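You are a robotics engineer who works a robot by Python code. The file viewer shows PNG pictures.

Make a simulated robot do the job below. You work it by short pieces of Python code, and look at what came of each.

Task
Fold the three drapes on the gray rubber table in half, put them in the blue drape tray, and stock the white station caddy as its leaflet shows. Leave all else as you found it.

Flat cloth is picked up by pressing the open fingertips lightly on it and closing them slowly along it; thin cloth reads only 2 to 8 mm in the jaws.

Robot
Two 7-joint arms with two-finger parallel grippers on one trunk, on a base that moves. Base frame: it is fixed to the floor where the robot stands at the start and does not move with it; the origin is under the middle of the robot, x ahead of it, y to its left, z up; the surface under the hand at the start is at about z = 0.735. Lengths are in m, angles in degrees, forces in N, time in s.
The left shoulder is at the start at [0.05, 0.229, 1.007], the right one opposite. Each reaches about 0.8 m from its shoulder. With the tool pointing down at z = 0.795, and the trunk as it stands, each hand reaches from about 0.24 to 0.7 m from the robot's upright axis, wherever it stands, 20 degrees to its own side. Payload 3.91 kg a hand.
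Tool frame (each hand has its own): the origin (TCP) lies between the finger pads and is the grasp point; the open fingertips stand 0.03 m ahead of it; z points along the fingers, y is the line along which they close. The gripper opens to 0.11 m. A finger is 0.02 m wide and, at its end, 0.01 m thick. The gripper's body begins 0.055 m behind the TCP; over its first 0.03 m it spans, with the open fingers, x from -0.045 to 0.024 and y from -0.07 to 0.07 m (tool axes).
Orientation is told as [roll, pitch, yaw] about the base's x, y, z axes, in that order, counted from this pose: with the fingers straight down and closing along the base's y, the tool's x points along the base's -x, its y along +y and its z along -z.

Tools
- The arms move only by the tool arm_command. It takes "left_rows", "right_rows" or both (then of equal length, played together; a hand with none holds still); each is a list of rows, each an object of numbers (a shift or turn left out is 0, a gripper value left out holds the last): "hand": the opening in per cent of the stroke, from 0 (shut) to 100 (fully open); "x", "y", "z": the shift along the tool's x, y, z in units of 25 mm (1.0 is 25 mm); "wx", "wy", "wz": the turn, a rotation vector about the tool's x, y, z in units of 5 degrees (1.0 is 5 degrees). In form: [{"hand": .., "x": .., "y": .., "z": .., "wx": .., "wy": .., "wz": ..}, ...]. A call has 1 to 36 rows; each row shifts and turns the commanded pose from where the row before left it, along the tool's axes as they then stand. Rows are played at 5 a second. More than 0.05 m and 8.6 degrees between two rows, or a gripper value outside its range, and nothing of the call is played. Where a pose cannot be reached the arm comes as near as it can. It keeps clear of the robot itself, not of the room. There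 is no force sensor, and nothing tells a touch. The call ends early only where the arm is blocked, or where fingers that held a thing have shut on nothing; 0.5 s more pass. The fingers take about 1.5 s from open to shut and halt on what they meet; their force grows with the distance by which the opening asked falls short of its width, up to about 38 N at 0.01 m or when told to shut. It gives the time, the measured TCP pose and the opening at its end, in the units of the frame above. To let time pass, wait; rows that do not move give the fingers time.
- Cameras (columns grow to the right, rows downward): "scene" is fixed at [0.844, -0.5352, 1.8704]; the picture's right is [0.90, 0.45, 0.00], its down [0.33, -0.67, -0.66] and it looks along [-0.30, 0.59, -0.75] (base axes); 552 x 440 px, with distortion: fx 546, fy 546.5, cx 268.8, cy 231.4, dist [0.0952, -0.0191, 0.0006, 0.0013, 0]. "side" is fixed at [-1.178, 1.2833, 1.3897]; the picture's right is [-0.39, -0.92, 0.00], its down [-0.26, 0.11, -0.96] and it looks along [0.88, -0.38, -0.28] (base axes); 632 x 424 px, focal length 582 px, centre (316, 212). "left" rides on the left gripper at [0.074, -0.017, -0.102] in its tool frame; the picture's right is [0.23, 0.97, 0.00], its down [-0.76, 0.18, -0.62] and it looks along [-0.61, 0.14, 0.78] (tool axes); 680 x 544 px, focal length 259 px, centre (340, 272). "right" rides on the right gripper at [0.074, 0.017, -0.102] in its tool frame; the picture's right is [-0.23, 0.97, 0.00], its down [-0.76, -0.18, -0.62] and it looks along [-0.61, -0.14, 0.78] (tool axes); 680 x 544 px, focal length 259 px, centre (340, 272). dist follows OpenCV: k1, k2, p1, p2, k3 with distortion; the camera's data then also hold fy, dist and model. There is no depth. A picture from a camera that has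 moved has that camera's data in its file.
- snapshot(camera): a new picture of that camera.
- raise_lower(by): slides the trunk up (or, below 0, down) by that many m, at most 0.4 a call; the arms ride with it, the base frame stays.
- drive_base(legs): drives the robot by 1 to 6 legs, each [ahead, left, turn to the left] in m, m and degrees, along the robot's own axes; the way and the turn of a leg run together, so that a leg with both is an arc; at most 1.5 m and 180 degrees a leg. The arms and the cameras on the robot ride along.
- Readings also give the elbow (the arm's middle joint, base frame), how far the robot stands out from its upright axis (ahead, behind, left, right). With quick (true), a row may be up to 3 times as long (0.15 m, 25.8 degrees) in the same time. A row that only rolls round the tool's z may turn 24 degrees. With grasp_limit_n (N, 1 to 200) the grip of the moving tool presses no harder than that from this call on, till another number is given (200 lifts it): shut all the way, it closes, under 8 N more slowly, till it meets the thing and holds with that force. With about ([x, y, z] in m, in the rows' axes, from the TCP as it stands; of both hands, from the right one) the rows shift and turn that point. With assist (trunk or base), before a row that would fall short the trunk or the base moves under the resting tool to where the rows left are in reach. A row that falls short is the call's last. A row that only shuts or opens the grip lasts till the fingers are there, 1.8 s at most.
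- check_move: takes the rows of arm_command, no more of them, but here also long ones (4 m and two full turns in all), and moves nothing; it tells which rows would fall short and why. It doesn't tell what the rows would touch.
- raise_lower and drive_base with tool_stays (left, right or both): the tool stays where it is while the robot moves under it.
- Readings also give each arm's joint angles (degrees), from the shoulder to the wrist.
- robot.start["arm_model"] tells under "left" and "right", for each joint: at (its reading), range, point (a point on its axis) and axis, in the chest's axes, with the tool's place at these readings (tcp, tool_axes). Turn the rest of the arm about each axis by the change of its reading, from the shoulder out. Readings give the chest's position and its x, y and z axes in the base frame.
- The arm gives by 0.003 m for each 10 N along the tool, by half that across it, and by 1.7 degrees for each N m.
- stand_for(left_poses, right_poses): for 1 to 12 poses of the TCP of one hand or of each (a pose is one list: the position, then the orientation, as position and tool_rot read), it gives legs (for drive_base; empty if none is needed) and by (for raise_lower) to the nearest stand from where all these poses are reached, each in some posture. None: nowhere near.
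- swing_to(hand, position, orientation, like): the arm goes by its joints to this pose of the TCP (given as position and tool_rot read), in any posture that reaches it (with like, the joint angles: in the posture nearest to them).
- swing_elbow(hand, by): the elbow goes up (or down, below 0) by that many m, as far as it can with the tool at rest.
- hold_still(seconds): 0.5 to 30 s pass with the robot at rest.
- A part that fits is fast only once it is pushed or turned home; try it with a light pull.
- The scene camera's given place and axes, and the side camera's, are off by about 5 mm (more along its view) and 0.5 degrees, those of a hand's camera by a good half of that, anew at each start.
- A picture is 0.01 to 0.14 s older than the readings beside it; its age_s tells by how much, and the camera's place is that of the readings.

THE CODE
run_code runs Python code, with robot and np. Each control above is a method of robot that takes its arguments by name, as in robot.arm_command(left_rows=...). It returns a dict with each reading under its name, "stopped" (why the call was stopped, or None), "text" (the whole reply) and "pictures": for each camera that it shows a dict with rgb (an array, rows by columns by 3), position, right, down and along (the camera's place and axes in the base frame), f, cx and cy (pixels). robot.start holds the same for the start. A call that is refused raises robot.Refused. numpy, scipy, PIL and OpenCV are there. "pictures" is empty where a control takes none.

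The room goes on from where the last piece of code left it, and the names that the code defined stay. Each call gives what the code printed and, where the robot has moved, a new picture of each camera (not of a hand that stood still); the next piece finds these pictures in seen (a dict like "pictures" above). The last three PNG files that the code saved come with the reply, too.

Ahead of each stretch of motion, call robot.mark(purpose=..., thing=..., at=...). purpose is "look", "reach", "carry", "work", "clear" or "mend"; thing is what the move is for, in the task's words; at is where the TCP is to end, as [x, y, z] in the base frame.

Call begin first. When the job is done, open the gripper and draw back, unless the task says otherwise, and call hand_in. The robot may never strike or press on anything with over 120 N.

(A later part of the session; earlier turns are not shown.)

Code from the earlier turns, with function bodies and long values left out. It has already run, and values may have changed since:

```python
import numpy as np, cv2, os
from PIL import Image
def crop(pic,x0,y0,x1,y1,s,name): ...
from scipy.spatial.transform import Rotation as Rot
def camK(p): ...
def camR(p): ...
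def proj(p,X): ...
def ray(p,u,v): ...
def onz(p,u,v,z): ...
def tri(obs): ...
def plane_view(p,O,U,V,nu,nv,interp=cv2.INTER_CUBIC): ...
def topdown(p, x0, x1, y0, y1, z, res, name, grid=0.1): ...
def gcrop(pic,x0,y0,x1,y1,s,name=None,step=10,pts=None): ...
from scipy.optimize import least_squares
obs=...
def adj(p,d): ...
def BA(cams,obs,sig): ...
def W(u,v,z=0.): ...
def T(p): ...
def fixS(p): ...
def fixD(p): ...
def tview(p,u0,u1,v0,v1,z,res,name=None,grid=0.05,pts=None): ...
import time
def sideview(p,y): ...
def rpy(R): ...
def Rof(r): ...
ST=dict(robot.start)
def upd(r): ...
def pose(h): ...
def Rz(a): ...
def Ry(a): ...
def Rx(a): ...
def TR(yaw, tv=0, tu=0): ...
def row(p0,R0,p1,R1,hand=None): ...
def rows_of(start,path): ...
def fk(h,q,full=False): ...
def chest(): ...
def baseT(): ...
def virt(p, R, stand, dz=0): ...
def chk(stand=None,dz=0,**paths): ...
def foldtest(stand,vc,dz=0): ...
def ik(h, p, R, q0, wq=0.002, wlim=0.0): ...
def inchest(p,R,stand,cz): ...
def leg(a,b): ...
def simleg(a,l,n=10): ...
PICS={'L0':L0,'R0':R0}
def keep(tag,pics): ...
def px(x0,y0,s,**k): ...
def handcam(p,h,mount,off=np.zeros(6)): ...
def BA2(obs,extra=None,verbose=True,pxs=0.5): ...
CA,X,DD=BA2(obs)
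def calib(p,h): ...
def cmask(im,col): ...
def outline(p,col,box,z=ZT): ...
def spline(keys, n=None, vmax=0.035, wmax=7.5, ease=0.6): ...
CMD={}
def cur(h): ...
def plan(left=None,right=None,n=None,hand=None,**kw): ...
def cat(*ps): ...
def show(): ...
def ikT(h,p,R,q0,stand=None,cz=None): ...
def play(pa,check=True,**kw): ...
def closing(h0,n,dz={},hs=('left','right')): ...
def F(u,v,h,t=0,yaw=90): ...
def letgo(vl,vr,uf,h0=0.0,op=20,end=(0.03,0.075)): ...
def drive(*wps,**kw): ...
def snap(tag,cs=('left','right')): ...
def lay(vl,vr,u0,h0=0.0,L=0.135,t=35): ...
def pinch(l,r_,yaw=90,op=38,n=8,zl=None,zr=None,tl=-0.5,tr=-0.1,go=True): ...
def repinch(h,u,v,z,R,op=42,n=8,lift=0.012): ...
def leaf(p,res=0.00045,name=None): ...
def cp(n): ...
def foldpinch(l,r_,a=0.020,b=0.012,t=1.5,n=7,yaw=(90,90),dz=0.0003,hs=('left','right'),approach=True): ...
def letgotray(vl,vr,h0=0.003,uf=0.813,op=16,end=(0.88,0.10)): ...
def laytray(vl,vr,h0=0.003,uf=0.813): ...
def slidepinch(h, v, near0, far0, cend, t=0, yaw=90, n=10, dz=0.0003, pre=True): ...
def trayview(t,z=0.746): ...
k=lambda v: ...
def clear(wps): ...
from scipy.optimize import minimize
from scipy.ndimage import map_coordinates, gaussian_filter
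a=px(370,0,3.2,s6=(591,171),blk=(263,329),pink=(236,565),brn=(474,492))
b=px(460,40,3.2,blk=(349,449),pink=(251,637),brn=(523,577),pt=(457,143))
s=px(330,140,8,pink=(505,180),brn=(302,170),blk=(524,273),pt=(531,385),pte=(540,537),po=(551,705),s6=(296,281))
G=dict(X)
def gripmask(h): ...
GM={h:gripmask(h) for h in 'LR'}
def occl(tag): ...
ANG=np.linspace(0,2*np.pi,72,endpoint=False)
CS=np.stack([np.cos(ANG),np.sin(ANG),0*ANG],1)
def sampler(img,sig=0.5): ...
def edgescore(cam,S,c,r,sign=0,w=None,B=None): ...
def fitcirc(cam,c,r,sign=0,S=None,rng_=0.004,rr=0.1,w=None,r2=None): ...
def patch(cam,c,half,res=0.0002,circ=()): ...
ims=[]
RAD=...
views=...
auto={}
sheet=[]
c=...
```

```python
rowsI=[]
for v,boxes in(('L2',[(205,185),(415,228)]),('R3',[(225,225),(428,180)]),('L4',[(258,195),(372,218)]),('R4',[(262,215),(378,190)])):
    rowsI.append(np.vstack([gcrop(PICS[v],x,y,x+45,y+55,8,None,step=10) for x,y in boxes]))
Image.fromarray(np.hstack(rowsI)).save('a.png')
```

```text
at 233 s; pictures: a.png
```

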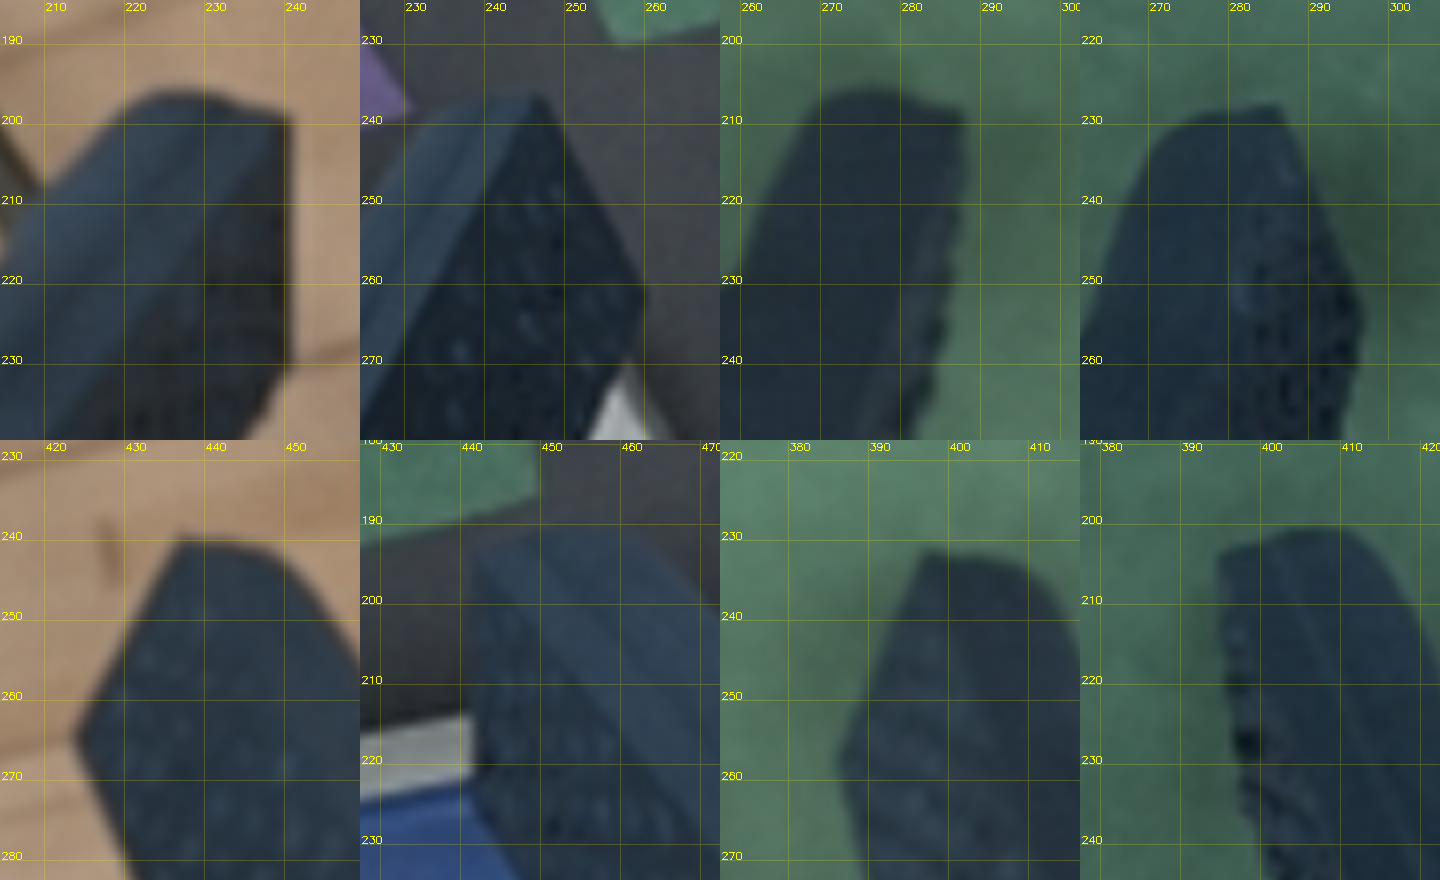

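```python
for v in auto:
    for n,(c,r_,s_) in auto[v].items():
        if r_<RAD[n][0]*0.93 or (v,n) in(('L25','jar'),): continue
        obs.setdefault(v,{})[n]=tuple(proj(cp(v),c)[0])
obs['S'].update({k:v for k,v in s.items() if k in('pink','brn','blk','s6','pt','pte','po')})
obs['R42']['pt']=b['pt']; obs['L12'].update(px(360,110,2.8,po=(233,237),pte=(148,411)))
obs['L4']=dict(g_fn=(78.5,96),g_bn=(554,211)); obs['R4']=dict(g_ff=(190,290),g_bf=(548.5,222))
obs['L10']=dict(p_fn=(300,95),p_bn=(603,197)); obs['R10']=dict(p_ff=(286,210),p_bf=(605,156))
obs['L16']=dict(y_fn=(279,121),y_bn=(592,193)); obs['R16']=dict(y_ff=(303,222),y_bf=(623,146))
FING=[('L',.1098,-1,1,241.2,199.0),('L',.1098,-1,-1,241.2,230.8),('L',.1098,1,1,436.8,239.5),('L',.1098,1,-1,423.5,264.7),('R',.1098,-1,1,247.2,236.2),('R',.1098,-1,-1,260.5,261.5),('R',.1098,1,1,441.7,192.8),('R',.1098,1,-1,441.7,224),
('L',.0604,-1,1,288.2,208.6),('L',.0604,1,1,396.8,231.3),('L',.0604,1,-1,386,257.7),('R',.0604,-1,1,286.6,227.3),('R',.0604,-1,-1,297,254),('R',.0604,1,1,394.6,203.8)]
HN={'L':'left','R':'right'}
# nominal camera in the tool frame, averaged over all pictures
NOM={}
for k in 'LR':
    ps=[];Rs=[]
    for t,p in PICS.items():
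        if t[0]==k:
            st=p['st']; R=Rof(st[HN[k]+'_tool_rot']); ps.append(R.T@(p['position']-np.array(st[HN[k]+'_position']))); Rs.append(R.T@camR(p).T)
    NOM[k]=(np.median(ps,0),Rot.from_matrix(Rs).mean().as_matrix()); print(k,NOM[k][0].round(4),np.std(ps,0).round(4))
def toolcam(k,m):
    R=Rot.from_rotvec(m[3:]).as_matrix()@NOM[k][1]
    return dict(position=NOM[k][0]+m[:3],right=R[:,0],down=R[:,1],along=R[:,2],f=258.7,cx=340.,cy=272.)
def toldtool(p,k):
    # tool pose from the picture's own camera data (finer than the rounded angles)
    R=camR(p).T@NOM[k][1].T; return p['position']-R@NOM[k][0],R
def jac(h,st):
    q=st[h+'_joint angles']; A=np.array(st['chest axes']).T; p0,R0=fk(h,q); J=np.zeros((6,7))
    for i in range(7):
        qq=np.array(q,float); qq[i]+=0.1; p1,R1=fk(h,qq); J[:3,i]=A@(p1-p0)*10; J[3:,i]=A@Rot.from_matrix(R1@R0.T).as_rotvec()*10
    return J,A
def mkcam(t,R,k,m,rgb=None):
    c=toolcam(k,m); return dict(c,position=t+R@c['position'],right=R@c['right'],down=R@c['down'],along=R@c['along'],rgb=rgb)
def BA3(obs,verbose=True):
    cn=list(obs); names=sorted({k for o in obs.values() for k in o}); names=[n for n in names if sum(n in o for o in obs.values())>1]
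    hv=[c for c in cn if c[0] in 'LR']; idx={c:[k for k in obs[c] if k in names] for c in cn}
    pre={c:(toldtool(PICS[c],c[0]),jac(HN[c[0]],PICS[c]['st'])) for c in hv}
    rad=np.radians
    sig=dict(S=[.006]*3+[rad(.5)]*3,D=[.006]*3+[rad(.5)]*3,mL=[.003]*3+[rad(.35)]*3,mR=[.003]*3+[rad(.35)]*3,qL=[.3]*7,qR=[.3]*7,oL=[.002]*3,oR=[.002]*3,fg=[.002,.001,.002])
    for c in hv: sig['v'+c]=[.0004]*3+[rad(.05)]*3
    off={};n0=0
    for k,v in sig.items(): off[k]=slice(n0,n0+len(v)); n0+=len(v)
    sg=np.concatenate([np.array(v) for v in sig.values()])
    def cam(c,d):
        if c[0] in 'SD': return adj(PICS[c],d[off[c[0]]])
        k=c[0]; (t,R),(J,A)=pre[c]; e=J@d[off['q'+k]]+d[off['v'+c]]; 
        return mkcam(t+e[:3]+A@d[off['o'+k]],Rot.from_rotvec(e[3:]).as_matrix()@R,k,d[off['m'+k]],PICS[c]['rgb'])
    X0=np.array([G[n] if n in G else tri([(PICS[c],*obs[c][n]) for c in cn if n in obs[c]])[0] for n in names])
    rob=lambda e:np.sign(e)*np.sqrt(8*(np.sqrt(1+e*e/4)-1))
    def fres(d):
        w,e,z=d[off['fg']]
        return np.concatenate([proj(toolcam(k,d[off['m'+k]]),[sx*(0.009+w),sy*(g/2+0.0005+e),0.029+z])[0]-[u,v] for k,g,sy,sx,u,v in FING])
    def f(x):
        d=x[:n0]*sg; Xs=x[n0:].reshape(-1,3)/1000; r=[x[:n0],rob(fres(d)/0.35)]
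        for c in cn: r.append(rob(((proj(cam(c,d),Xs[[names.index(k) for k in idx[c]]])-np.array([obs[c][k] for k in idx[c]]))/0.35).ravel()))
        return np.concatenate(r)
    s=least_squares(f,np.r_[np.zeros(n0),X0.ravel()*1000],max_nfev=8)
    d=s.x[:n0]*sg; Xn=dict(zip(names,s.x[n0:].reshape(-1,3)/1000)); D={k:d[v] for k,v in off.items()}
    if verbose:
        for k in('S','D','mL','mR'): print(k,(D[k][:3]*1000).round(1),np.degrees(D[k][3:]).round(2))
        print('q',D['qL'].round(2),D['qR'].round(2),'o',(D['oL']*1000).round(1),(D['oR']*1000).round(1),'fg',(D['fg']*1000).round(1),'finger rms',fres(d).std().round(2))
        print([(c,round(float(np.sqrt(np.mean([(proj(cam(c,d),Xn[k])[0]-obs[c][k])**2 for k in idx[c]]))),2),(D['v'+c][:3]*1000).round(1).tolist() if c in hv else '') for c in cn])
    return Xn,D
t0=time.time(); X3,D3=BA3(obs); print(time.time()-t0)
for k,v in X3.items(): print(k,T(v).round(4),end='; ')
```

```text
L [ 0.0729 -0.017  -0.1025] [0.0003 0.0002 0.0002]
R [ 0.0736  0.0177 -0.1024] [0.0002 0.0002 0.0002]
S [-3.1  0.7 -5.3] [-0.69 -0.11 -0.03]
D [-2.7  1.8 -2.2] [ 0.31  0.35 -0.1 ]
mL [ 0.9 -0.4  1.1] [-0.21  0.21  0.25]
mR [-1.2 -1.9 -1.3] [-0.15  0.2   0.36]
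q [-0.23 -0.08 -0.02  0.07 -0.32  0.19 -0.02] [ 0.07  0.21  0.06  0.02 -0.29  0.4  -0.26] o [ 0.  -0.  -0.2] [ 0.2 -0.2  1. ] fg [ 0.5  0.3 -0.2] finger rms 0.21
[('R0', 0.17, [-0.0, 0.3, 0.0]), ('L0', 0.18, [-0.0, -0.3, -0.0]), ('S', 0.25, ''), ('D', 0.22, ''), ('R3', 0.2, [-0.0, 0.3, 0.2]), ('R2', 0.15, [-0.1, 0.2, 0.1]), ('L3', 0.15, [-0.2, -0.4, -0.0]), ('R7', 0.06, [0.1, 0.2, -0.1]), ('R12', 0.05, [-0.1, -0.0, 0.0]), ('L12', 0.08, [0.1, 0.0, 0.0]), ('R19', 0.03, [-0.0, -0.1, -0.0]), ('L19', 0.05, [0.1, 0.0, -0.1]), ('R24', 0.03, [-0.1, -0.0, 0.0]), ('L24', 0.04, [0.1, 0.0, -0.0]), ('R25', 0.07, [-0.1, -0.0, -0.0]), ('L25', 0.06, [0.0, -0.1, 0.0]), ('R26', 0.08, [-0.0, 0.1, 0.0]), ('L26', 0.03, [0.0, -0.1, -0.0]), ('L29', 0.02, [0.0, 0.0, -0.0]), ('R31', 0.08, [-0.1, 0.1, 0.1]), ('R42', 0.07, [-0.0, -0.2, -0.1]), ('L42', 0.03, [0.0, 0.0, -0.1]), ('R44', 0.07, [-0.1, -0.1, 0.1]), ('L44', 0.05, [-0.0, 0.0, 0.1]), ('R45', 0.05, [-0.0, 0.1, 0.0]), ('L45', 0.05, [-0.0, -0.1, 0.0]), ('R46', 0.05, [-0.0, 0.0, 0.0]), ('L46', 0.03, [0.0, -0.0, -0.0]), ('R48', 0.04, [0.1, 0.1, -0.0]), ('L4', 0.26, [-0.0, 0.1, 0.0]), ('R4', 0.15, [0.4, -0.2, -0.3]), ('L10', 0.49, [0.2, 0.0, 0.0]), ('R10', 0.08, [-0.0, -0.1, -0.1]), ('L16', 0.04, [-0.1, 0.0, 0.1]), ('R16', 1.65, [-0.0, 0.1, 0.1])]
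11.563703536987305
blk [0.831  0.4038 0.7839]; bot [0.5001 0.2518 0.8378]; brn [0.7552 0.4665 0.7704]; cd_nb [0.7241 0.1519 0.7477]; cd_nf [0.8729 0.1541 0.7483]; g_bf [0.9027 0.1226 0.7375]; g_bn [ 0.908  -0.1771  0.7373]; g_ff [1.1572 0.121  0.737 ]; g_fn [ 1.162  -0.178   0.7357]; jar [ 0.5819 -0.0077  0.7954]; lf_bf [0.6721 0.8119 0.7364]; lf_nb [0.4712 0.3939 0.7366]; lf_tf [0.5231 0.8108 0.9978]; mk [0.4804 0.1516 0.8766]; org [0.8153 0.8248 0.7853]; p_bf [0.9087 0.4688 0.737 ]; p_bn [0.8982 0.17   0.736 ]; p_ff [1.1626 0.4527 0.7398]; p_fn [1.152  0.1554 0.7362]; pink [0.8304 0.4671 0.7704]; po [0.8329 0.1923 0.7886]; pt [0.8313 0.3415 0.7885]; pte [0.8322 0.2651 0.788 ]; rk_ff [0.5059 0.1715 0.7457]; rk_nb [ 0.4569 -0.1165  0.7463]; rk_nf [ 0.5059 -0.1164  0.7469]; s1 [0.7525 0.1814 0.7842]; s2 [0.7523 0.2234 0.7841]; s3 [0.752  0.2655 0.7841]; s4 [0.7513 0.308  0.7834]; s5 [0.7517 0.3497 0.7839]; s6 [0.7509 0.3912 0.784 ]; tan [ 0.5646 -0.1944  0.7603]; tb [0.4814 0.0275 0.8481]; teal [0.6106 0.2862 0.7849]; tg [0.4817 0.068  0.8481]; tgy [ 0.4814 -0.0125  0.8483]; tp [ 0.4812 -0.0527  0.8485]; tr [0.4823 0.1069 0.848 ]; ty [ 0.4812 -0.0928  0.8476]; y_bf [0.8972 0.8    0.7353]; y_bn [0.9064 0.5007 0.7371]; y_ff [1.1513 0.8033 0.7368]; y_fn [1.1605 0.5035 0.7367];
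at 233 s; pictures: none, as the robot has not moved
```

```python
G.update(X3); dS,dD=D3['S'],D3['D']
def armerr(h,q=None,st=None):
    st=dict(st or ST); k=h[0].upper()
    if q is not None: st[h+'_joint angles']=q
    J,A=jac(h,st); e=J@D3['q'+k]; return e[:3]+A@D3['o'+k],Rot.from_rotvec(e[3:]).as_matrix()
def truetool(tag):
    k=tag[0]; t,R=toldtool(PICS[tag],k); dp,dR=armerr(HN[k],st=PICS[tag]['st']); return t+dp,dR@R
def tc(tag):
    if tag[0]=='S': return fixS(PICS[tag])
    if tag[0]=='D': return fixD(PICS[tag])
    return mkcam(*truetool(tag),tag[0],D3['m'+tag[0]],PICS[tag]['rgb'])
def told(h,p,R,q0=None):
    q,e,el=ikT(h,p,R,q0 if q0 is not None else ST[h+'_joint angles'])
    if e>2: print('IK short',h,T(p).round(3),round(e,1))
    dp,dR=armerr(h,q); return p-dp,dR.T@R
def at(h,x,z,yaw,du=0,dv=0,t=0):
    x=G[x] if isinstance(x,str) else x
    return told(h,np.array([x[0],x[1],z])+W(du,dv),TR(yaw,t))
c,r_,s_=fitcirc(tc('L50'),G['org'],0.0115,1,rng_=0.002); print(T(c-G['org'])*1000,r_)
robot.mark(purpose='reach',thing='orange roll',at=list(at('left','org',0.793,180)[0]))
r=play(plan(left=[at('left','org',0.865,180,0.015,0.012),at('left','org',0.83,180),at('left','org',0.793,180)],vmax=0.024))
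o=snap('51',('left',))
cam=tc('L51'); c,r_,s_=fitcirc(cam,G['org'],0.0115,1,rng_=0.002); print(T(c-G['org'])*1000,r_, T(truetool('L51')[0]))
```

```text
[0.29319457 0.47324892 0.        ] 0.010961309667152723
left T [0.8167 0.8249 0.795 ] gap 0.0745 q [92.8, 14.6, -97.9, 80.4, 93.7, -83.4, -24.7] | off cmd mm [ 0.5  0.3 -0.1] deg 0.30
right T [0.4983 1.059  0.9518] gap 0.0399 q [144.5, 79.9, -113.0, 137.6, -61.0, 103.6, -30.9]
base [  0.787   1.322 -89.598] chest z 1.0066 t 236.2
[-0.06699104  0.21501614  0.        ] 0.011546719705616368 [0.81629308 0.82573007 0.79283669]
at 236 s; pictures: scene, left, side
```

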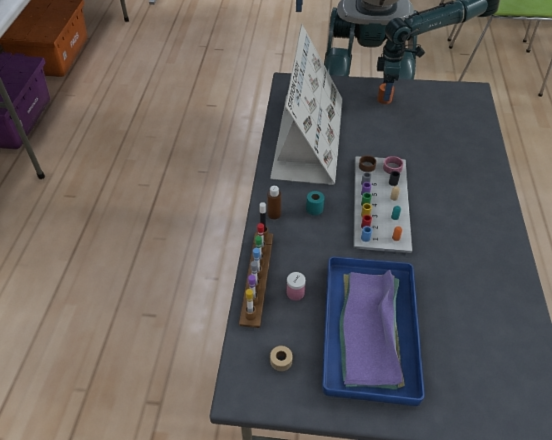

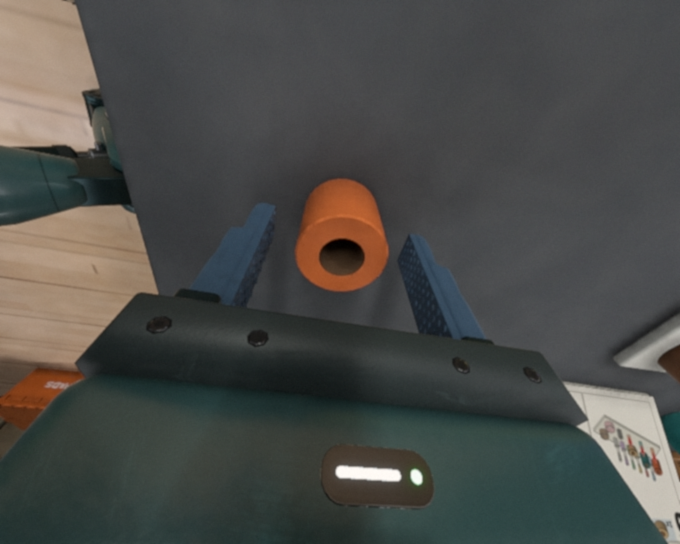

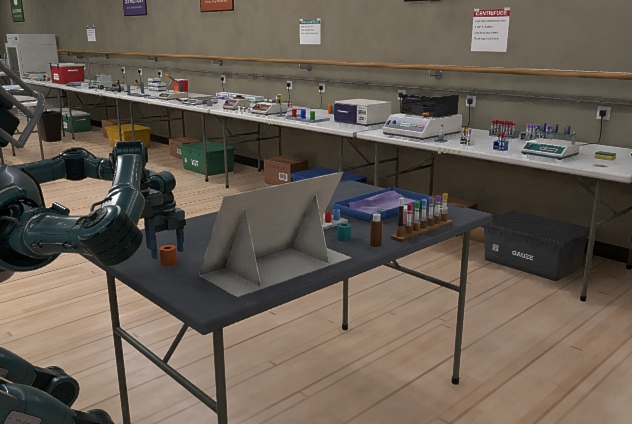

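```python
def grip(h,val,**kw):
    return play({h:[(*cur(h),val)]},check=False,**kw)
r=grip('left',0,grasp_limit_n=14)
o=snap('52',('left',))
robot.mark(purpose='carry',thing='orange roll',at=list(G['po']+[0,0,0.08]))
r=play(plan(left=[(W(0.817,0.826,0.85),TR(180)),(W(0.93,0.90,0.975),TR(180))],vmax=0.03))
r=upd(robot.raise_lower(by=0.14)); CMD.clear(); show()
```

```text
left T [0.8165 0.8248 0.7954] gap 0.0464 q [92.7, 14.6, -97.7, 80.1, 93.9, -83.6, -24.9] | off cmd mm [0.3 0.3 0.3] deg 0.20
right T [0.4983 1.0591 0.9519] gap 0.0399 q [144.5, 79.9, -113.1, 137.6, -61.0, 103.6, -30.9]
base [  0.787   1.322 -89.598] chest z 1.0066 t 238.7
left T [0.9304 0.9004 0.9759] gap 0.0464 q [111.2, 37.5, -87.7, 101.9, 110.1, -101.2, -23.9] | off cmd mm [0.4 0.4 0.9] deg 0.22
right T [0.4982 1.0592 0.9518] gap 0.0399 q [144.5, 79.9, -113.0, 137.6, -61.0, 103.6, -30.9]
base [  0.787   1.322 -89.598] chest z 1.0066 t 241.4
left T [0.9302 0.8998 1.1147] gap 0.0464 q [111.3, 37.4, -87.9, 101.8, 110.1, -101.2, -24.0]
right T [0.4981 1.0585 1.0913] gap 0.0399 q [145.0, 79.9, -113.6, 137.6, -61.0, 103.5, -31.0]
base [  0.787   1.322 -89.598] chest z 1.1457 t 243.6
at 244 s; pictures: scene, right, left, side
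```

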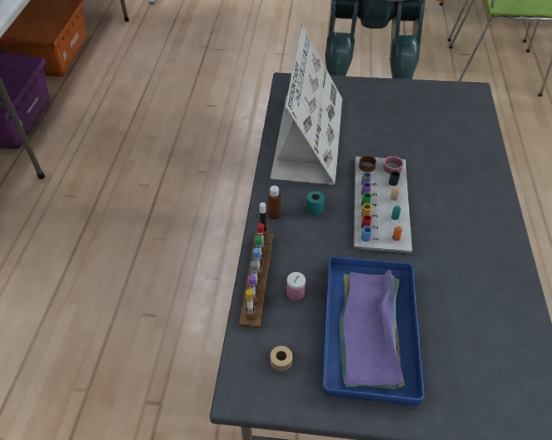

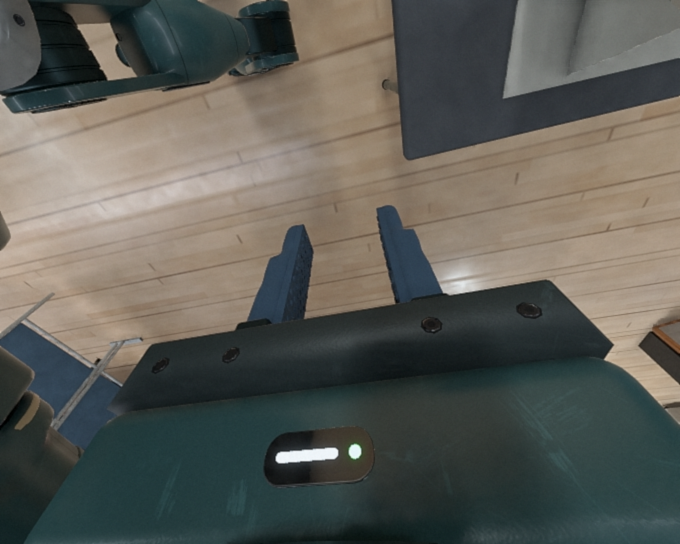

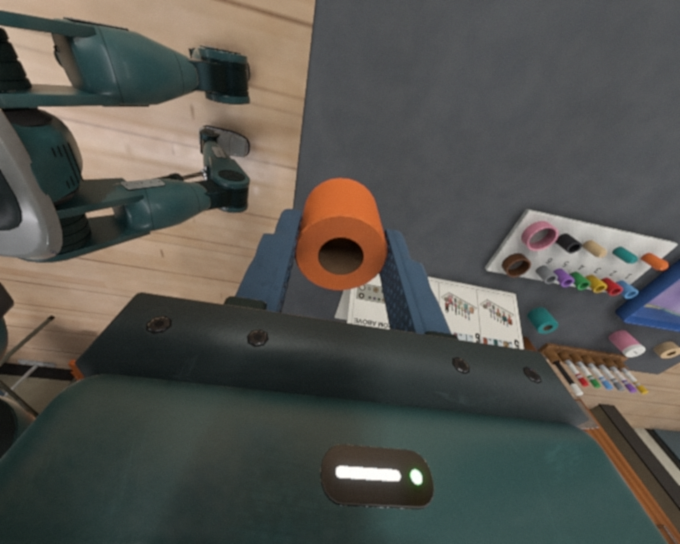

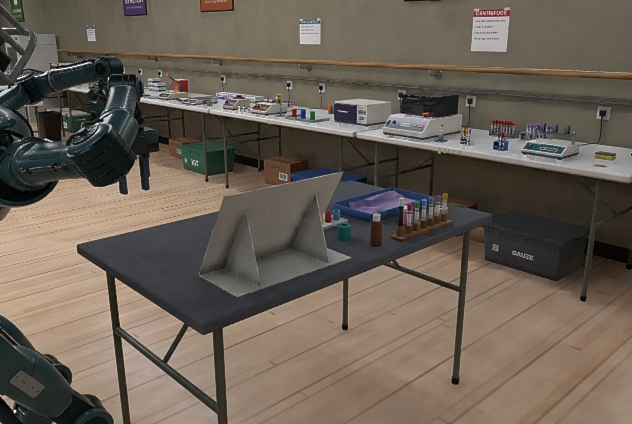

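```python
keep('53',seen)
PAIRS=[('tb','s1'),('tr','s2'),('ty','s3'),('tg','s4'),('tp','s5'),('tgy','s6')]
def P3(n,z,yaw=-90): return (np.array([G[n][0],G[n][1],z]),TR(yaw))
def tubetest(stand,pairs):
    pa=[]
    for a,b in pairs: pa+=[P3(a,0.90),P3(a,0.85),P3(a,0.915),P3(b,0.905),P3(b,0.85),P3(b,0.90)]
    return chk(stand,right=pa)
for st in[(0.205,0.33,0),(0.237,0.334,-8),(0.215,0.30,0),(0.24,0.30,-8)]:
    print(st); print('  ',tubetest(st,PAIRS[:3])); print('  ',tubetest(st,PAIRS[3:]))
    q=ST['right_joint angles']
    for n in('tb','s1','tr','ty','s6'):
        qq,e,el=ikT('right',*P3(n,0.86),[60,45,-70,100,-90,90,0],st); print('    ',n,qq.round(0),round(e,1),el.round(2))
```

```text
(0.205, 0.33, 0)
   every row is in reach
   every row is in reach
     tb [  54.   83.  -76.  138. -109.   78.  -34.] 0.0 [ 0.1  -0.53 -0.03]
     s1 [  73.   27.  -80.   73. -105.   88.  -44.] 0.0 [ 0.32 -0.35 -0.08]
     tr [  55.   66.  -77.  140. -113.   88.  -17.] 0.0 [ 0.17 -0.5  -0.08]
     ty [  55.  100.  -79.  126. -100.   67.  -61.] 0.0 [ 0.02 -0.54  0.02]
     s6 [  77.   -9.  -84.   43. -105.   86.  -38.] 0.0 [ 0.35 -0.16 -0.07]
(0.237, 0.334, -8)
   every row is in reach
   right hand would fall short: row 1 (row 1: joint 4 at its end (1 is at the shoulder); short by 0.091 m and 3.0 degrees; another posture of the arm reaches the last pose; with assist the robot looks for a place from which the rows are in reach)
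     tb [  55.   76.  -76.  138. -111.   83.  -35.] 0.0 [ 0.13 -0.52 -0.05]
     s1 [  74.   19.  -82.   73. -105.   88.  -44.] 0.0 [ 0.34 -0.31 -0.08]
     tr [  57.   58.  -80.  140. -114.   91.  -18.] 0.0 [ 0.2  -0.48 -0.09]
     ty [  55.   92.  -76.  126. -102.   72.  -62.] 0.0 [ 0.06 -0.54 -0.  ]
     s6 [  76.  -17.  -85.   42. -106.   86.  -39.] 0.0 [ 0.33 -0.12 -0.07]
(0.215, 0.3, 0)
   right hand would fall short: row 1, 3, 9 (row 1: joint 4 at its end (1 is at the shoulder); short by 0.109 m and 0.0 degrees; another posture of the arm reaches the last pose; with assist the robot looks for a place from which the rows are in reach)
   right hand would fall short: row 1, 2, 3 (row 1: joint 4 at its end (1 is at the shoulder); short by 0.127 m and 0.0 degrees; another posture of the arm reaches the last pose; with assist the robot looks for a place from which the rows are in reach)
     tb [  53.   78.  -76.  141. -112.   82.  -27.] 0.7 [ 0.12 -0.53 -0.04]
     s1 [  73.   24.  -81.   75. -105.   88.  -40.] 0.0 [ 0.33 -0.34 -0.08]
     tr [  56.   59.  -79.  141. -115.   91.  -10.] 1.0 [ 0.2  -0.49 -0.09]
     ty [  54.   99.  -79.  131. -103.   68.  -54.] 0.0 [ 0.03 -0.54  0.02]
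     s6 [  77.  -14.  -84.   38. -105.   85.  -38.] 0.0 [ 0.34 -0.13 -0.07]
(0.24, 0.3, -8)
   right hand would fall short: row 1 (row 1: joint 4 at its end (1 is at the shoulder); short by 0.1 m and 4.0 degrees; another posture of the arm reaches the last pose; with assist the robot looks for a place from which the rows are in reach)
   right hand would fall short: row 1, 2, 16, 17, 18 (row 1: joint 4 at its end (1 is at the shoulder); short by 0.135 m and 5.0 degrees; no clear posture reaches the last pose from here; it does with the base 0.071 m ahead and 0.071 to the left; it does with the tool turned by [7.0, -13.0, 0.0] degrees about the base axes; with assist the robot looks for a place from which the rows are in reach)
     tb [  55.   69.  -77.  140. -113.   86.  -28.] 0.0 [ 0.16 -0.51 -0.07]
     s1 [  74.   14.  -83.   72. -106.   88.  -41.] 0.0 [ 0.34 -0.29 -0.08]
     tr [  59.   51.  -82.  140. -115.   94.  -11.] 0.0 [ 0.23 -0.46 -0.11]
     ty [  54.   89.  -76.  131. -105.   74.  -55.] 0.0 [ 0.07 -0.54 -0.01]
     s6 [  78.  -20.  -90.   41. -101.   82.  -36.] 9.5 [ 0.33 -0.1  -0.06]
at 244 s; pictures: scene, side
```

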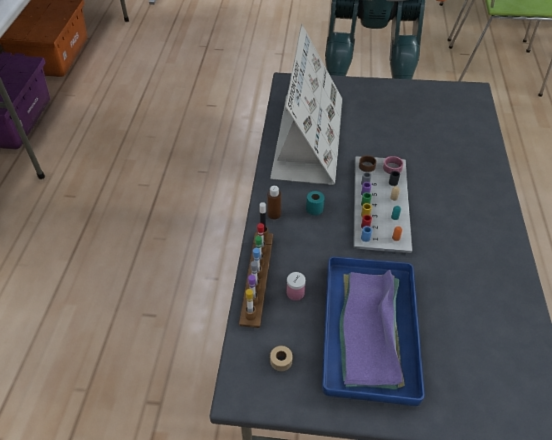

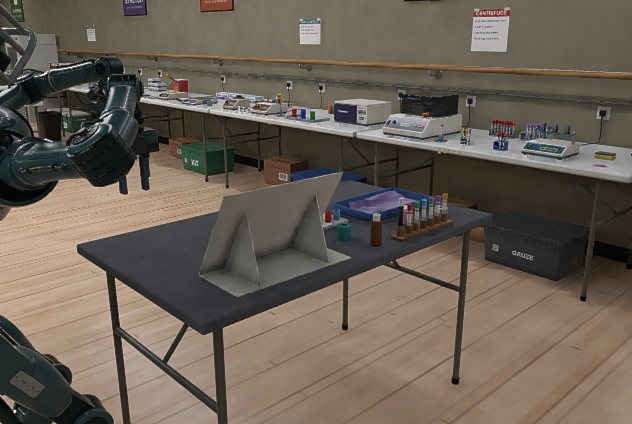

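```python
b=baseT(); wps=[(b[0],b[1],b[2]%360),(0.11,0.95,340),(0.20,0.335,360)]
clear(wps)
robot.mark(purpose='reach',thing='blue tube',at=list(G['tb']+[0,0,0.005]))
r=drive(*wps[1:])
```

```text
leg [-0.092 -0.817 69.598]
   [0.58, 1.31, 287.8] table 0.35 knee 0.16 hands [0.85, 0.95] [0.39, 0.97] elbows [1.05, 1.16] [0.11, 1.06]
   [0.39, 1.24, 305.2] table 0.28 knee 0.13 hands [0.75, 0.98] [0.3, 0.86] elbows [0.89, 1.24] [0.01, 0.86]
   [0.23, 1.12, 322.6] table 0.25 knee 0.13 hands [0.65, 0.97] [0.26, 0.73] elbows [0.7, 1.26] [-0.02, 0.64]
   [0.11, 0.95, 340.0] table 0.31 knee 0.16 hands [0.56, 0.94] [0.26, 0.59] elbows [0.52, 1.23] [0.02, 0.42]
leg [ 0.196 -0.593 20.   ]
   [0.11, 0.79, 345.0] table 0.31 knee 0.11 hands [0.56, 0.82] [0.29, 0.44] elbows [0.5, 1.11] [0.07, 0.26]
   [0.13, 0.64, 350.0] table 0.30 knee 0.15 hands [0.57, 0.7] [0.34, 0.31] elbows [0.48, 0.98] [0.13, 0.1]
   [0.16, 0.49, 355.0] table 0.27 knee 0.26 hands [0.59, 0.59] [0.39, 0.17] elbows [0.48, 0.86] [0.21, -0.05]
   [0.2, 0.34, 360.0] table 0.22 knee 0.37 hands [0.62, 0.47] [0.46, 0.04] elbows [0.49, 0.74] [0.3, -0.2]
NOTE None ['cut short: leg 1']
left T [0.6026 0.4553 1.1155] gap 0.0464 q [111.4, 37.4, -87.8, 101.7, 110.2, -101.2, -24.0]
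right T [0.4264 0.0302 1.0916] gap 0.0399 q [145.0, 79.8, -113.5, 137.5, -60.9, 103.6, -31.0]
base [ 0.175  0.33  -1.943] chest z 1.1459 t 256.3
at 256 s; pictures: scene, right, left, side
```

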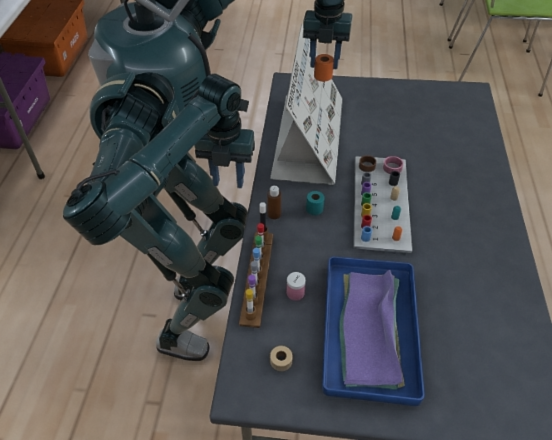

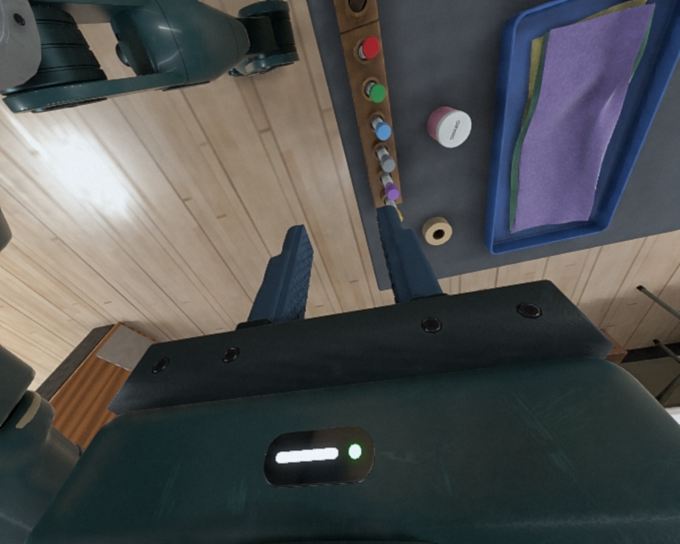

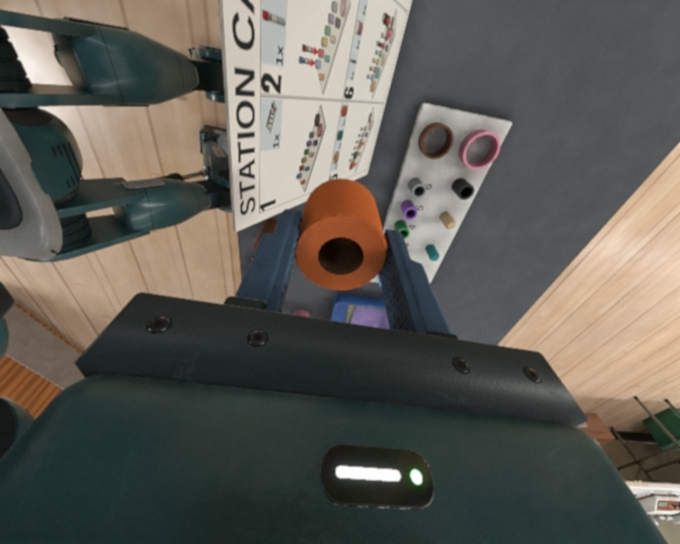

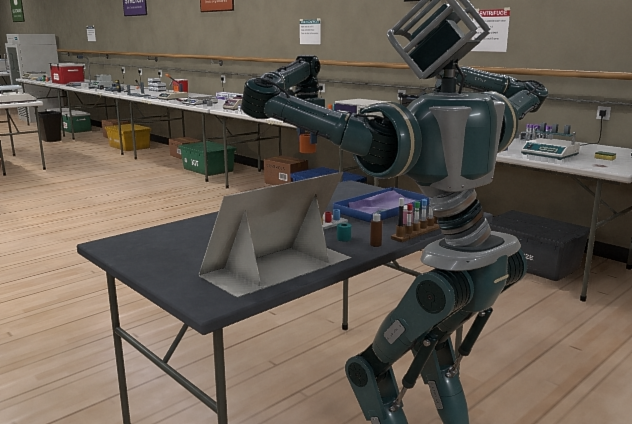

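```python
keep('54',seen)
X['lf_tf']=G['lf_tf']; X['lf_bf']=G['lf_bf']
leaf(tc('L54'),0.0004,'a.png')
gcrop(PICS['R54'],480,0,680,260,4.5,'b.png',step=0)
cam=tc('R54'); S=sampler(cam['rgb']); ims=[]
for n in('tr','tg','tb','tgy','tp'):
    c,r_,s_=fitcirc(cam,G[n],0.0082,0,S,rng_=0.002); print(n,(T(c-G[n])*1000).round(1),round(r_*1000,1)); ims.append(patch(cam,c,0.02,0.0002,[(c,r_)])[:200,:200])
for n,rr_,sg in(('jar',0.0225,-1),('tan',0.0115,1)):
    c,r_,s_=fitcirc(cam,G[n],rr_,sg,S,rng_=0.002); print(n,(T(c-G[n])*1000).round(1),round(r_*1000,1))
Image.fromarray(np.hstack(ims)).save('c.png')
print(tubetest(None,PAIRS[:2])); print(tubetest(None,PAIRS[2:4]))
```

```text
tr [-2.5 -0.5  0. ] 8.5
tg [-0.9 -1.6  0. ] 8.3
tb [-0.5 -1.3  0. ] 8.5
tgy [-0.5 -1.2  0. ] 8.3
tp [-0.  -0.9  0. ] 8.0
jar [-0.1  0.   0. ] 22.4
tan [ 0.3 -0.7  0. ] 10.4
every row is in reach
every row is in reach
at 256 s; pictures: scene, side, a.png, b.png, c.png
```

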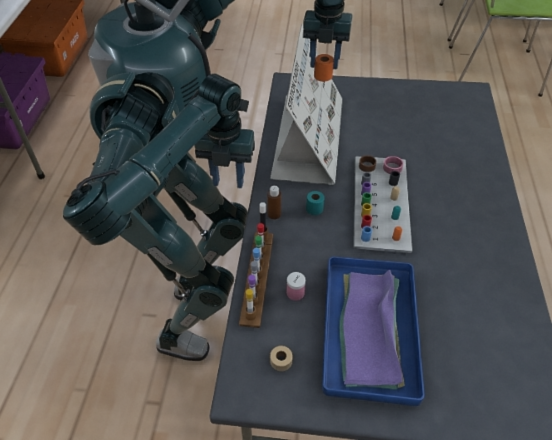

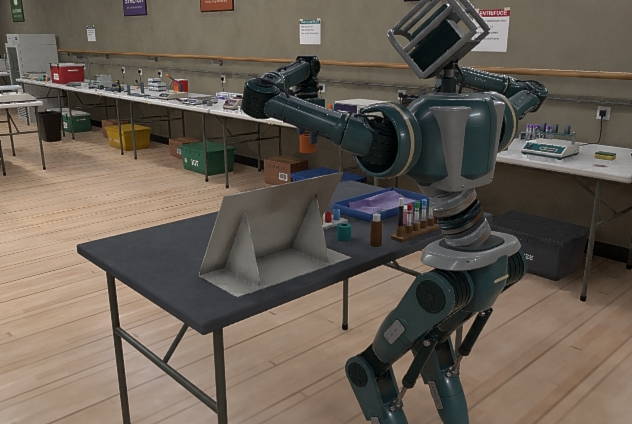

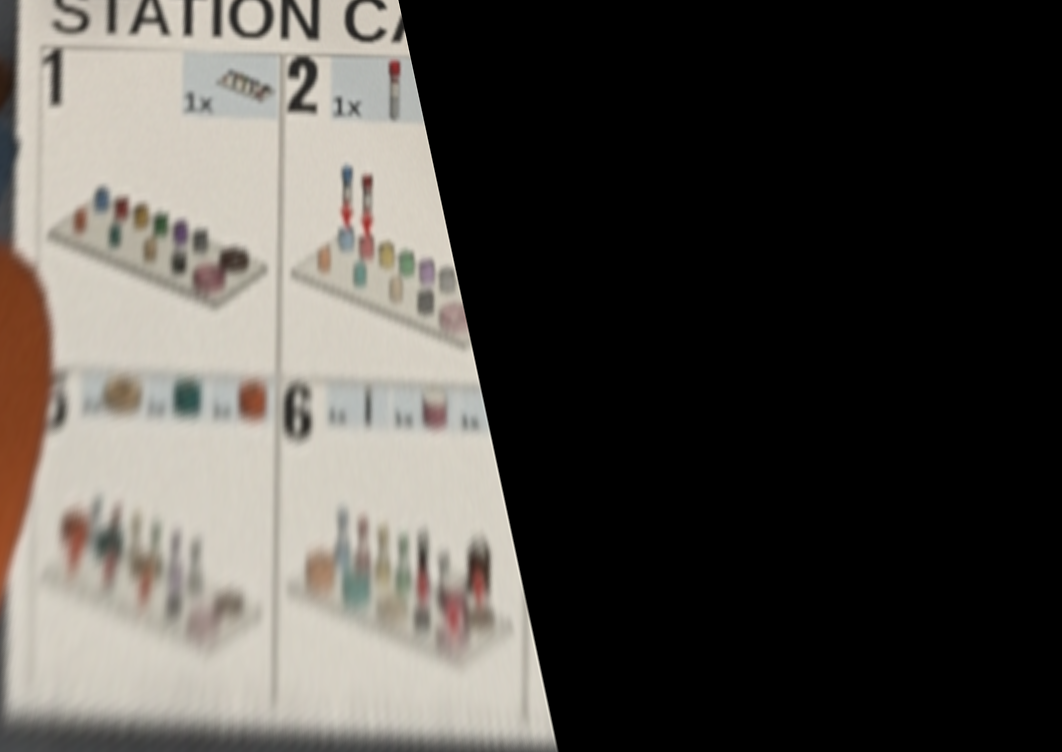

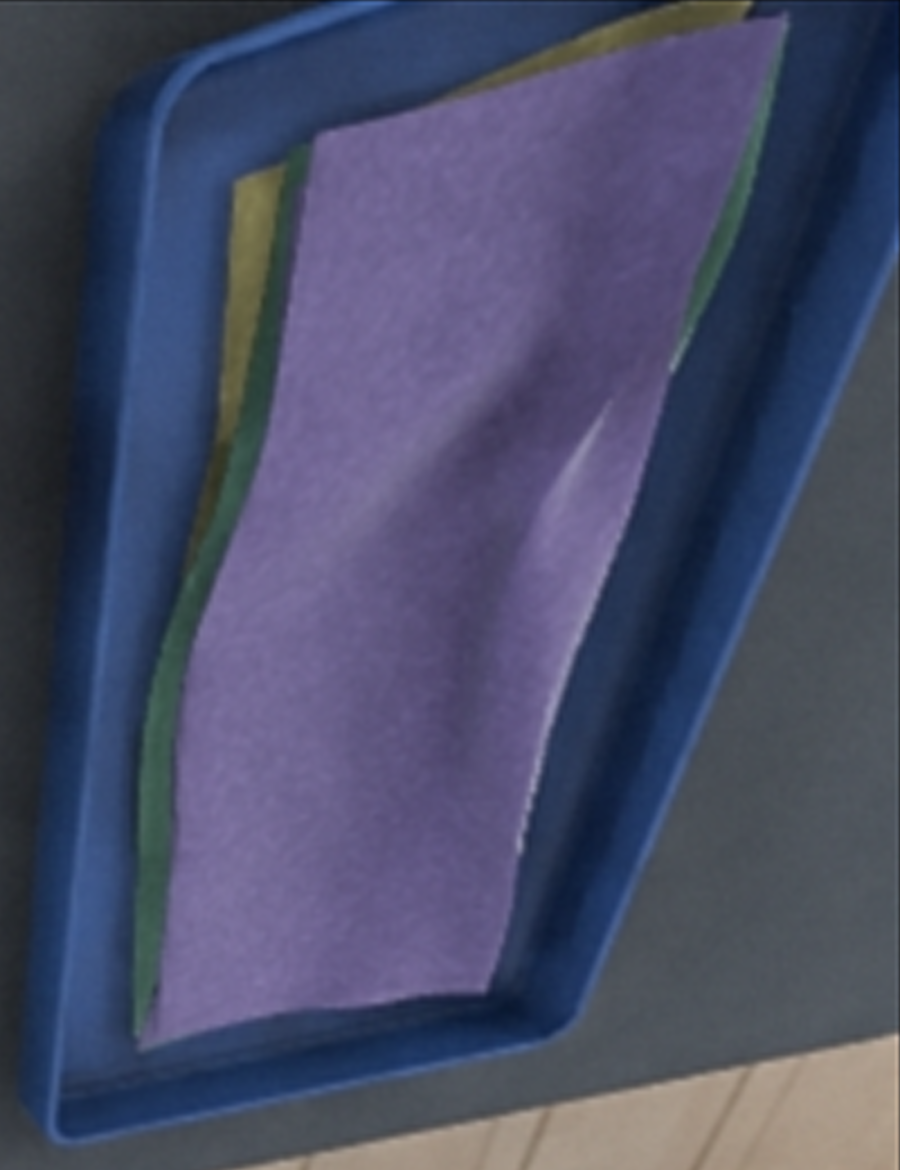

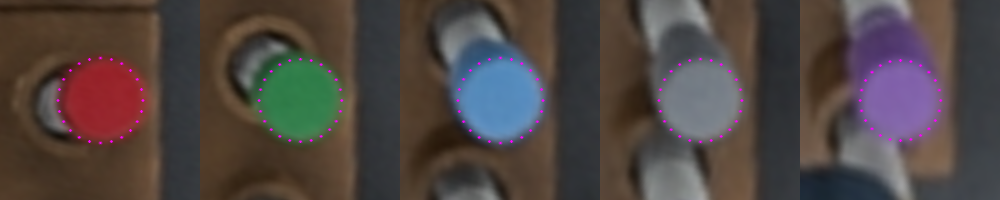

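```python
for n,v in dict(tr=0.1064,tg=0.0664,tb=0.0263,tgy=-0.0137,tp=-0.0537,ty=-0.0937).items(): G[n]=W(0.481,v,0.848)
ZG=0.856
robot.mark(purpose='reach',thing='blue tube',at=list(at('right','tb',ZG,-90)[0]))
r=play(plan(right=[at('right','tb',0.95,-90,-0.006),at('right','tb',0.895,-90),at('right','tb',ZG,-90)],vmax=0.03))
o=snap('55',('right',))
cam=tc('R55'); c,r_,s_=fitcirc(cam,G['tb'],0.0083,0,rng_=0.002); t,R=truetool('R55'); print(T(c).round(4),r_,T(t).round(4),(R.T@(c-t)*1000).round(1))
gcrop(cam,260,130,420,300,5,'a.png',step=0,pts=list(proj(cam,c+r_*CS[::3]))+list(proj(cam,[[c[0],c[1],z] for z in(0.746,0.776,0.823)])))
```

```text
left T [0.6027 0.4562 1.1153] gap 0.0464 q [111.4, 37.4, -87.8, 101.7, 110.2, -101.2, -24.0]
right T [0.48   0.0295 0.8542] gap 0.0399 q [100.2, 73.2, -124.2, 130.6, -103.9, 69.7, -32.7] | off cmd mm [-0.4  1.1 -0.3] deg 0.33
base [ 0.175  0.331 -1.948] chest z 1.1455 t 259.0
[0.4801 0.0258 0.848 ] 0.008321854945773503 [0.4801 0.0272 0.8557] [-1.4  0.1  7.8]
at 259 s; pictures: scene, right, side, a.png
```

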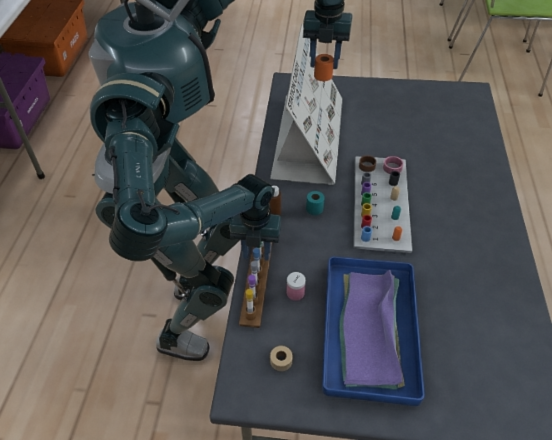

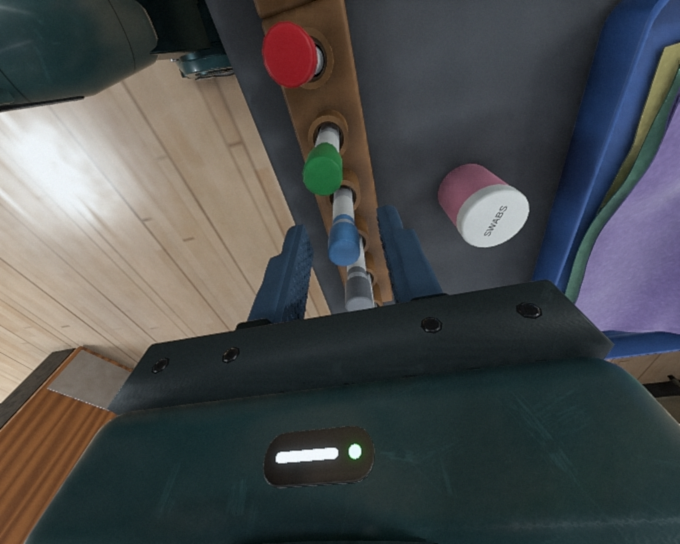

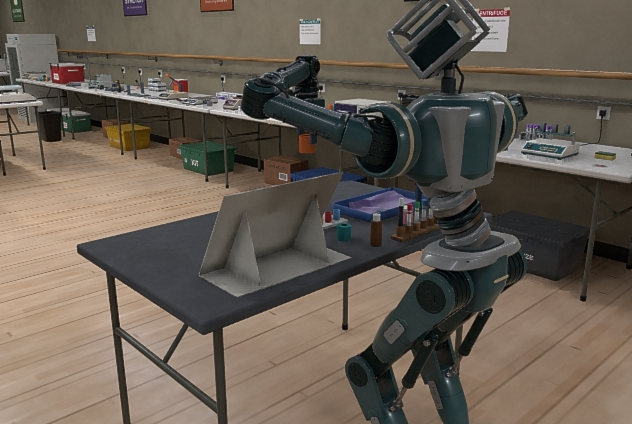

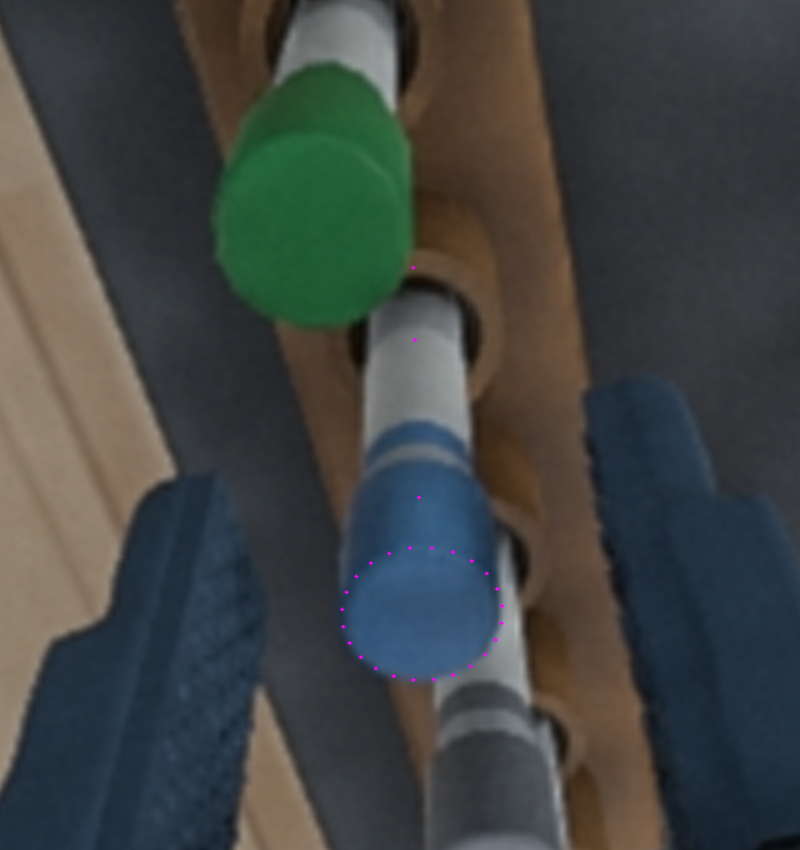

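```python
def carry_tube(a,b,off=(0,0),via=None,zh=0.903):
    pa,pb=T(G[a]),T(G[b]); p,R=cur('right')
    k=[(p+[0,0,0.042],R),at('right',W(pa[0]+0.04,pa[1]+0.008),0.922,-90)]
    k+=[at('right',W(*q),0.926,-90) for q in (via or [])]
    k+=[at('right',W(pb[0]-0.045,pb[1]-0.008),0.922,-90),at('right',b,zh,-90,off[0],off[1])]
    return plan(right=k,vmax=0.032)
r=grip('right',0,grasp_limit_n=14)
o=snap('56',('right',))
robot.mark(purpose='carry',thing='blue tube',at=list(at('right','s1',0.858,-90)[0]))
r=play(carry_tube('tb','s1',(0,0.0014)))
o=snap('57',('right',))
def tubepts(tag,x=-0.0014,y=0,z0=0.008,z1=0.110,rb=0.0067):
    t,R=truetool(tag); cam=tc(tag)
    return list(proj(cam,t+(np.array([x,y,z0])+0.0083*CS[::4])@R.T))+list(proj(cam,t+(np.array([x,y,z1])+rb*CS[::4])@R.T))
a=gcrop(PICS['R56'],300,140,390,280,7,None,step=0,pts=tubepts('R56')); b=gcrop(PICS['R57'],300,140,390,280,7,None,step=0,pts=tubepts('R57')+list(proj(tc('R57'),G['s1']+0.0093*CS[::3])))
c=gcrop(PICS['R57'],300,140,390,280,7,None,step=0)
Image.fromarray(np.hstack([a,b,c])).save('a.png')
```

```text
left T [0.6028 0.4562 1.1153] gap 0.0464 q [111.4, 37.4, -87.8, 101.7, 110.2, -101.2, -24.0]
right T [0.48   0.0295 0.8543] gap 0.0160 q [100.2, 73.2, -124.2, 130.6, -103.9, 69.7, -32.7] | off cmd mm [-0.4  1.1 -0.2] deg 0.30
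base [ 0.175  0.331 -1.948] chest z 1.1455 t 261.3
left T [0.6029 0.4562 1.1153] gap 0.0464 q [111.6, 37.3, -87.7, 101.5, 110.3, -101.4, -24.0]
right T [0.7522 0.1869 0.901 ] gap 0.0160 q [93.5, 18.1, -108.0, 61.8, -78.5, 76.3, -49.9] | off cmd mm [ 0.   0.7 -0.1] deg 0.13
base [ 0.175  0.331 -1.948] chest z 1.1438 t 264.9
at 265 s; pictures: scene, right, side, a.png
```

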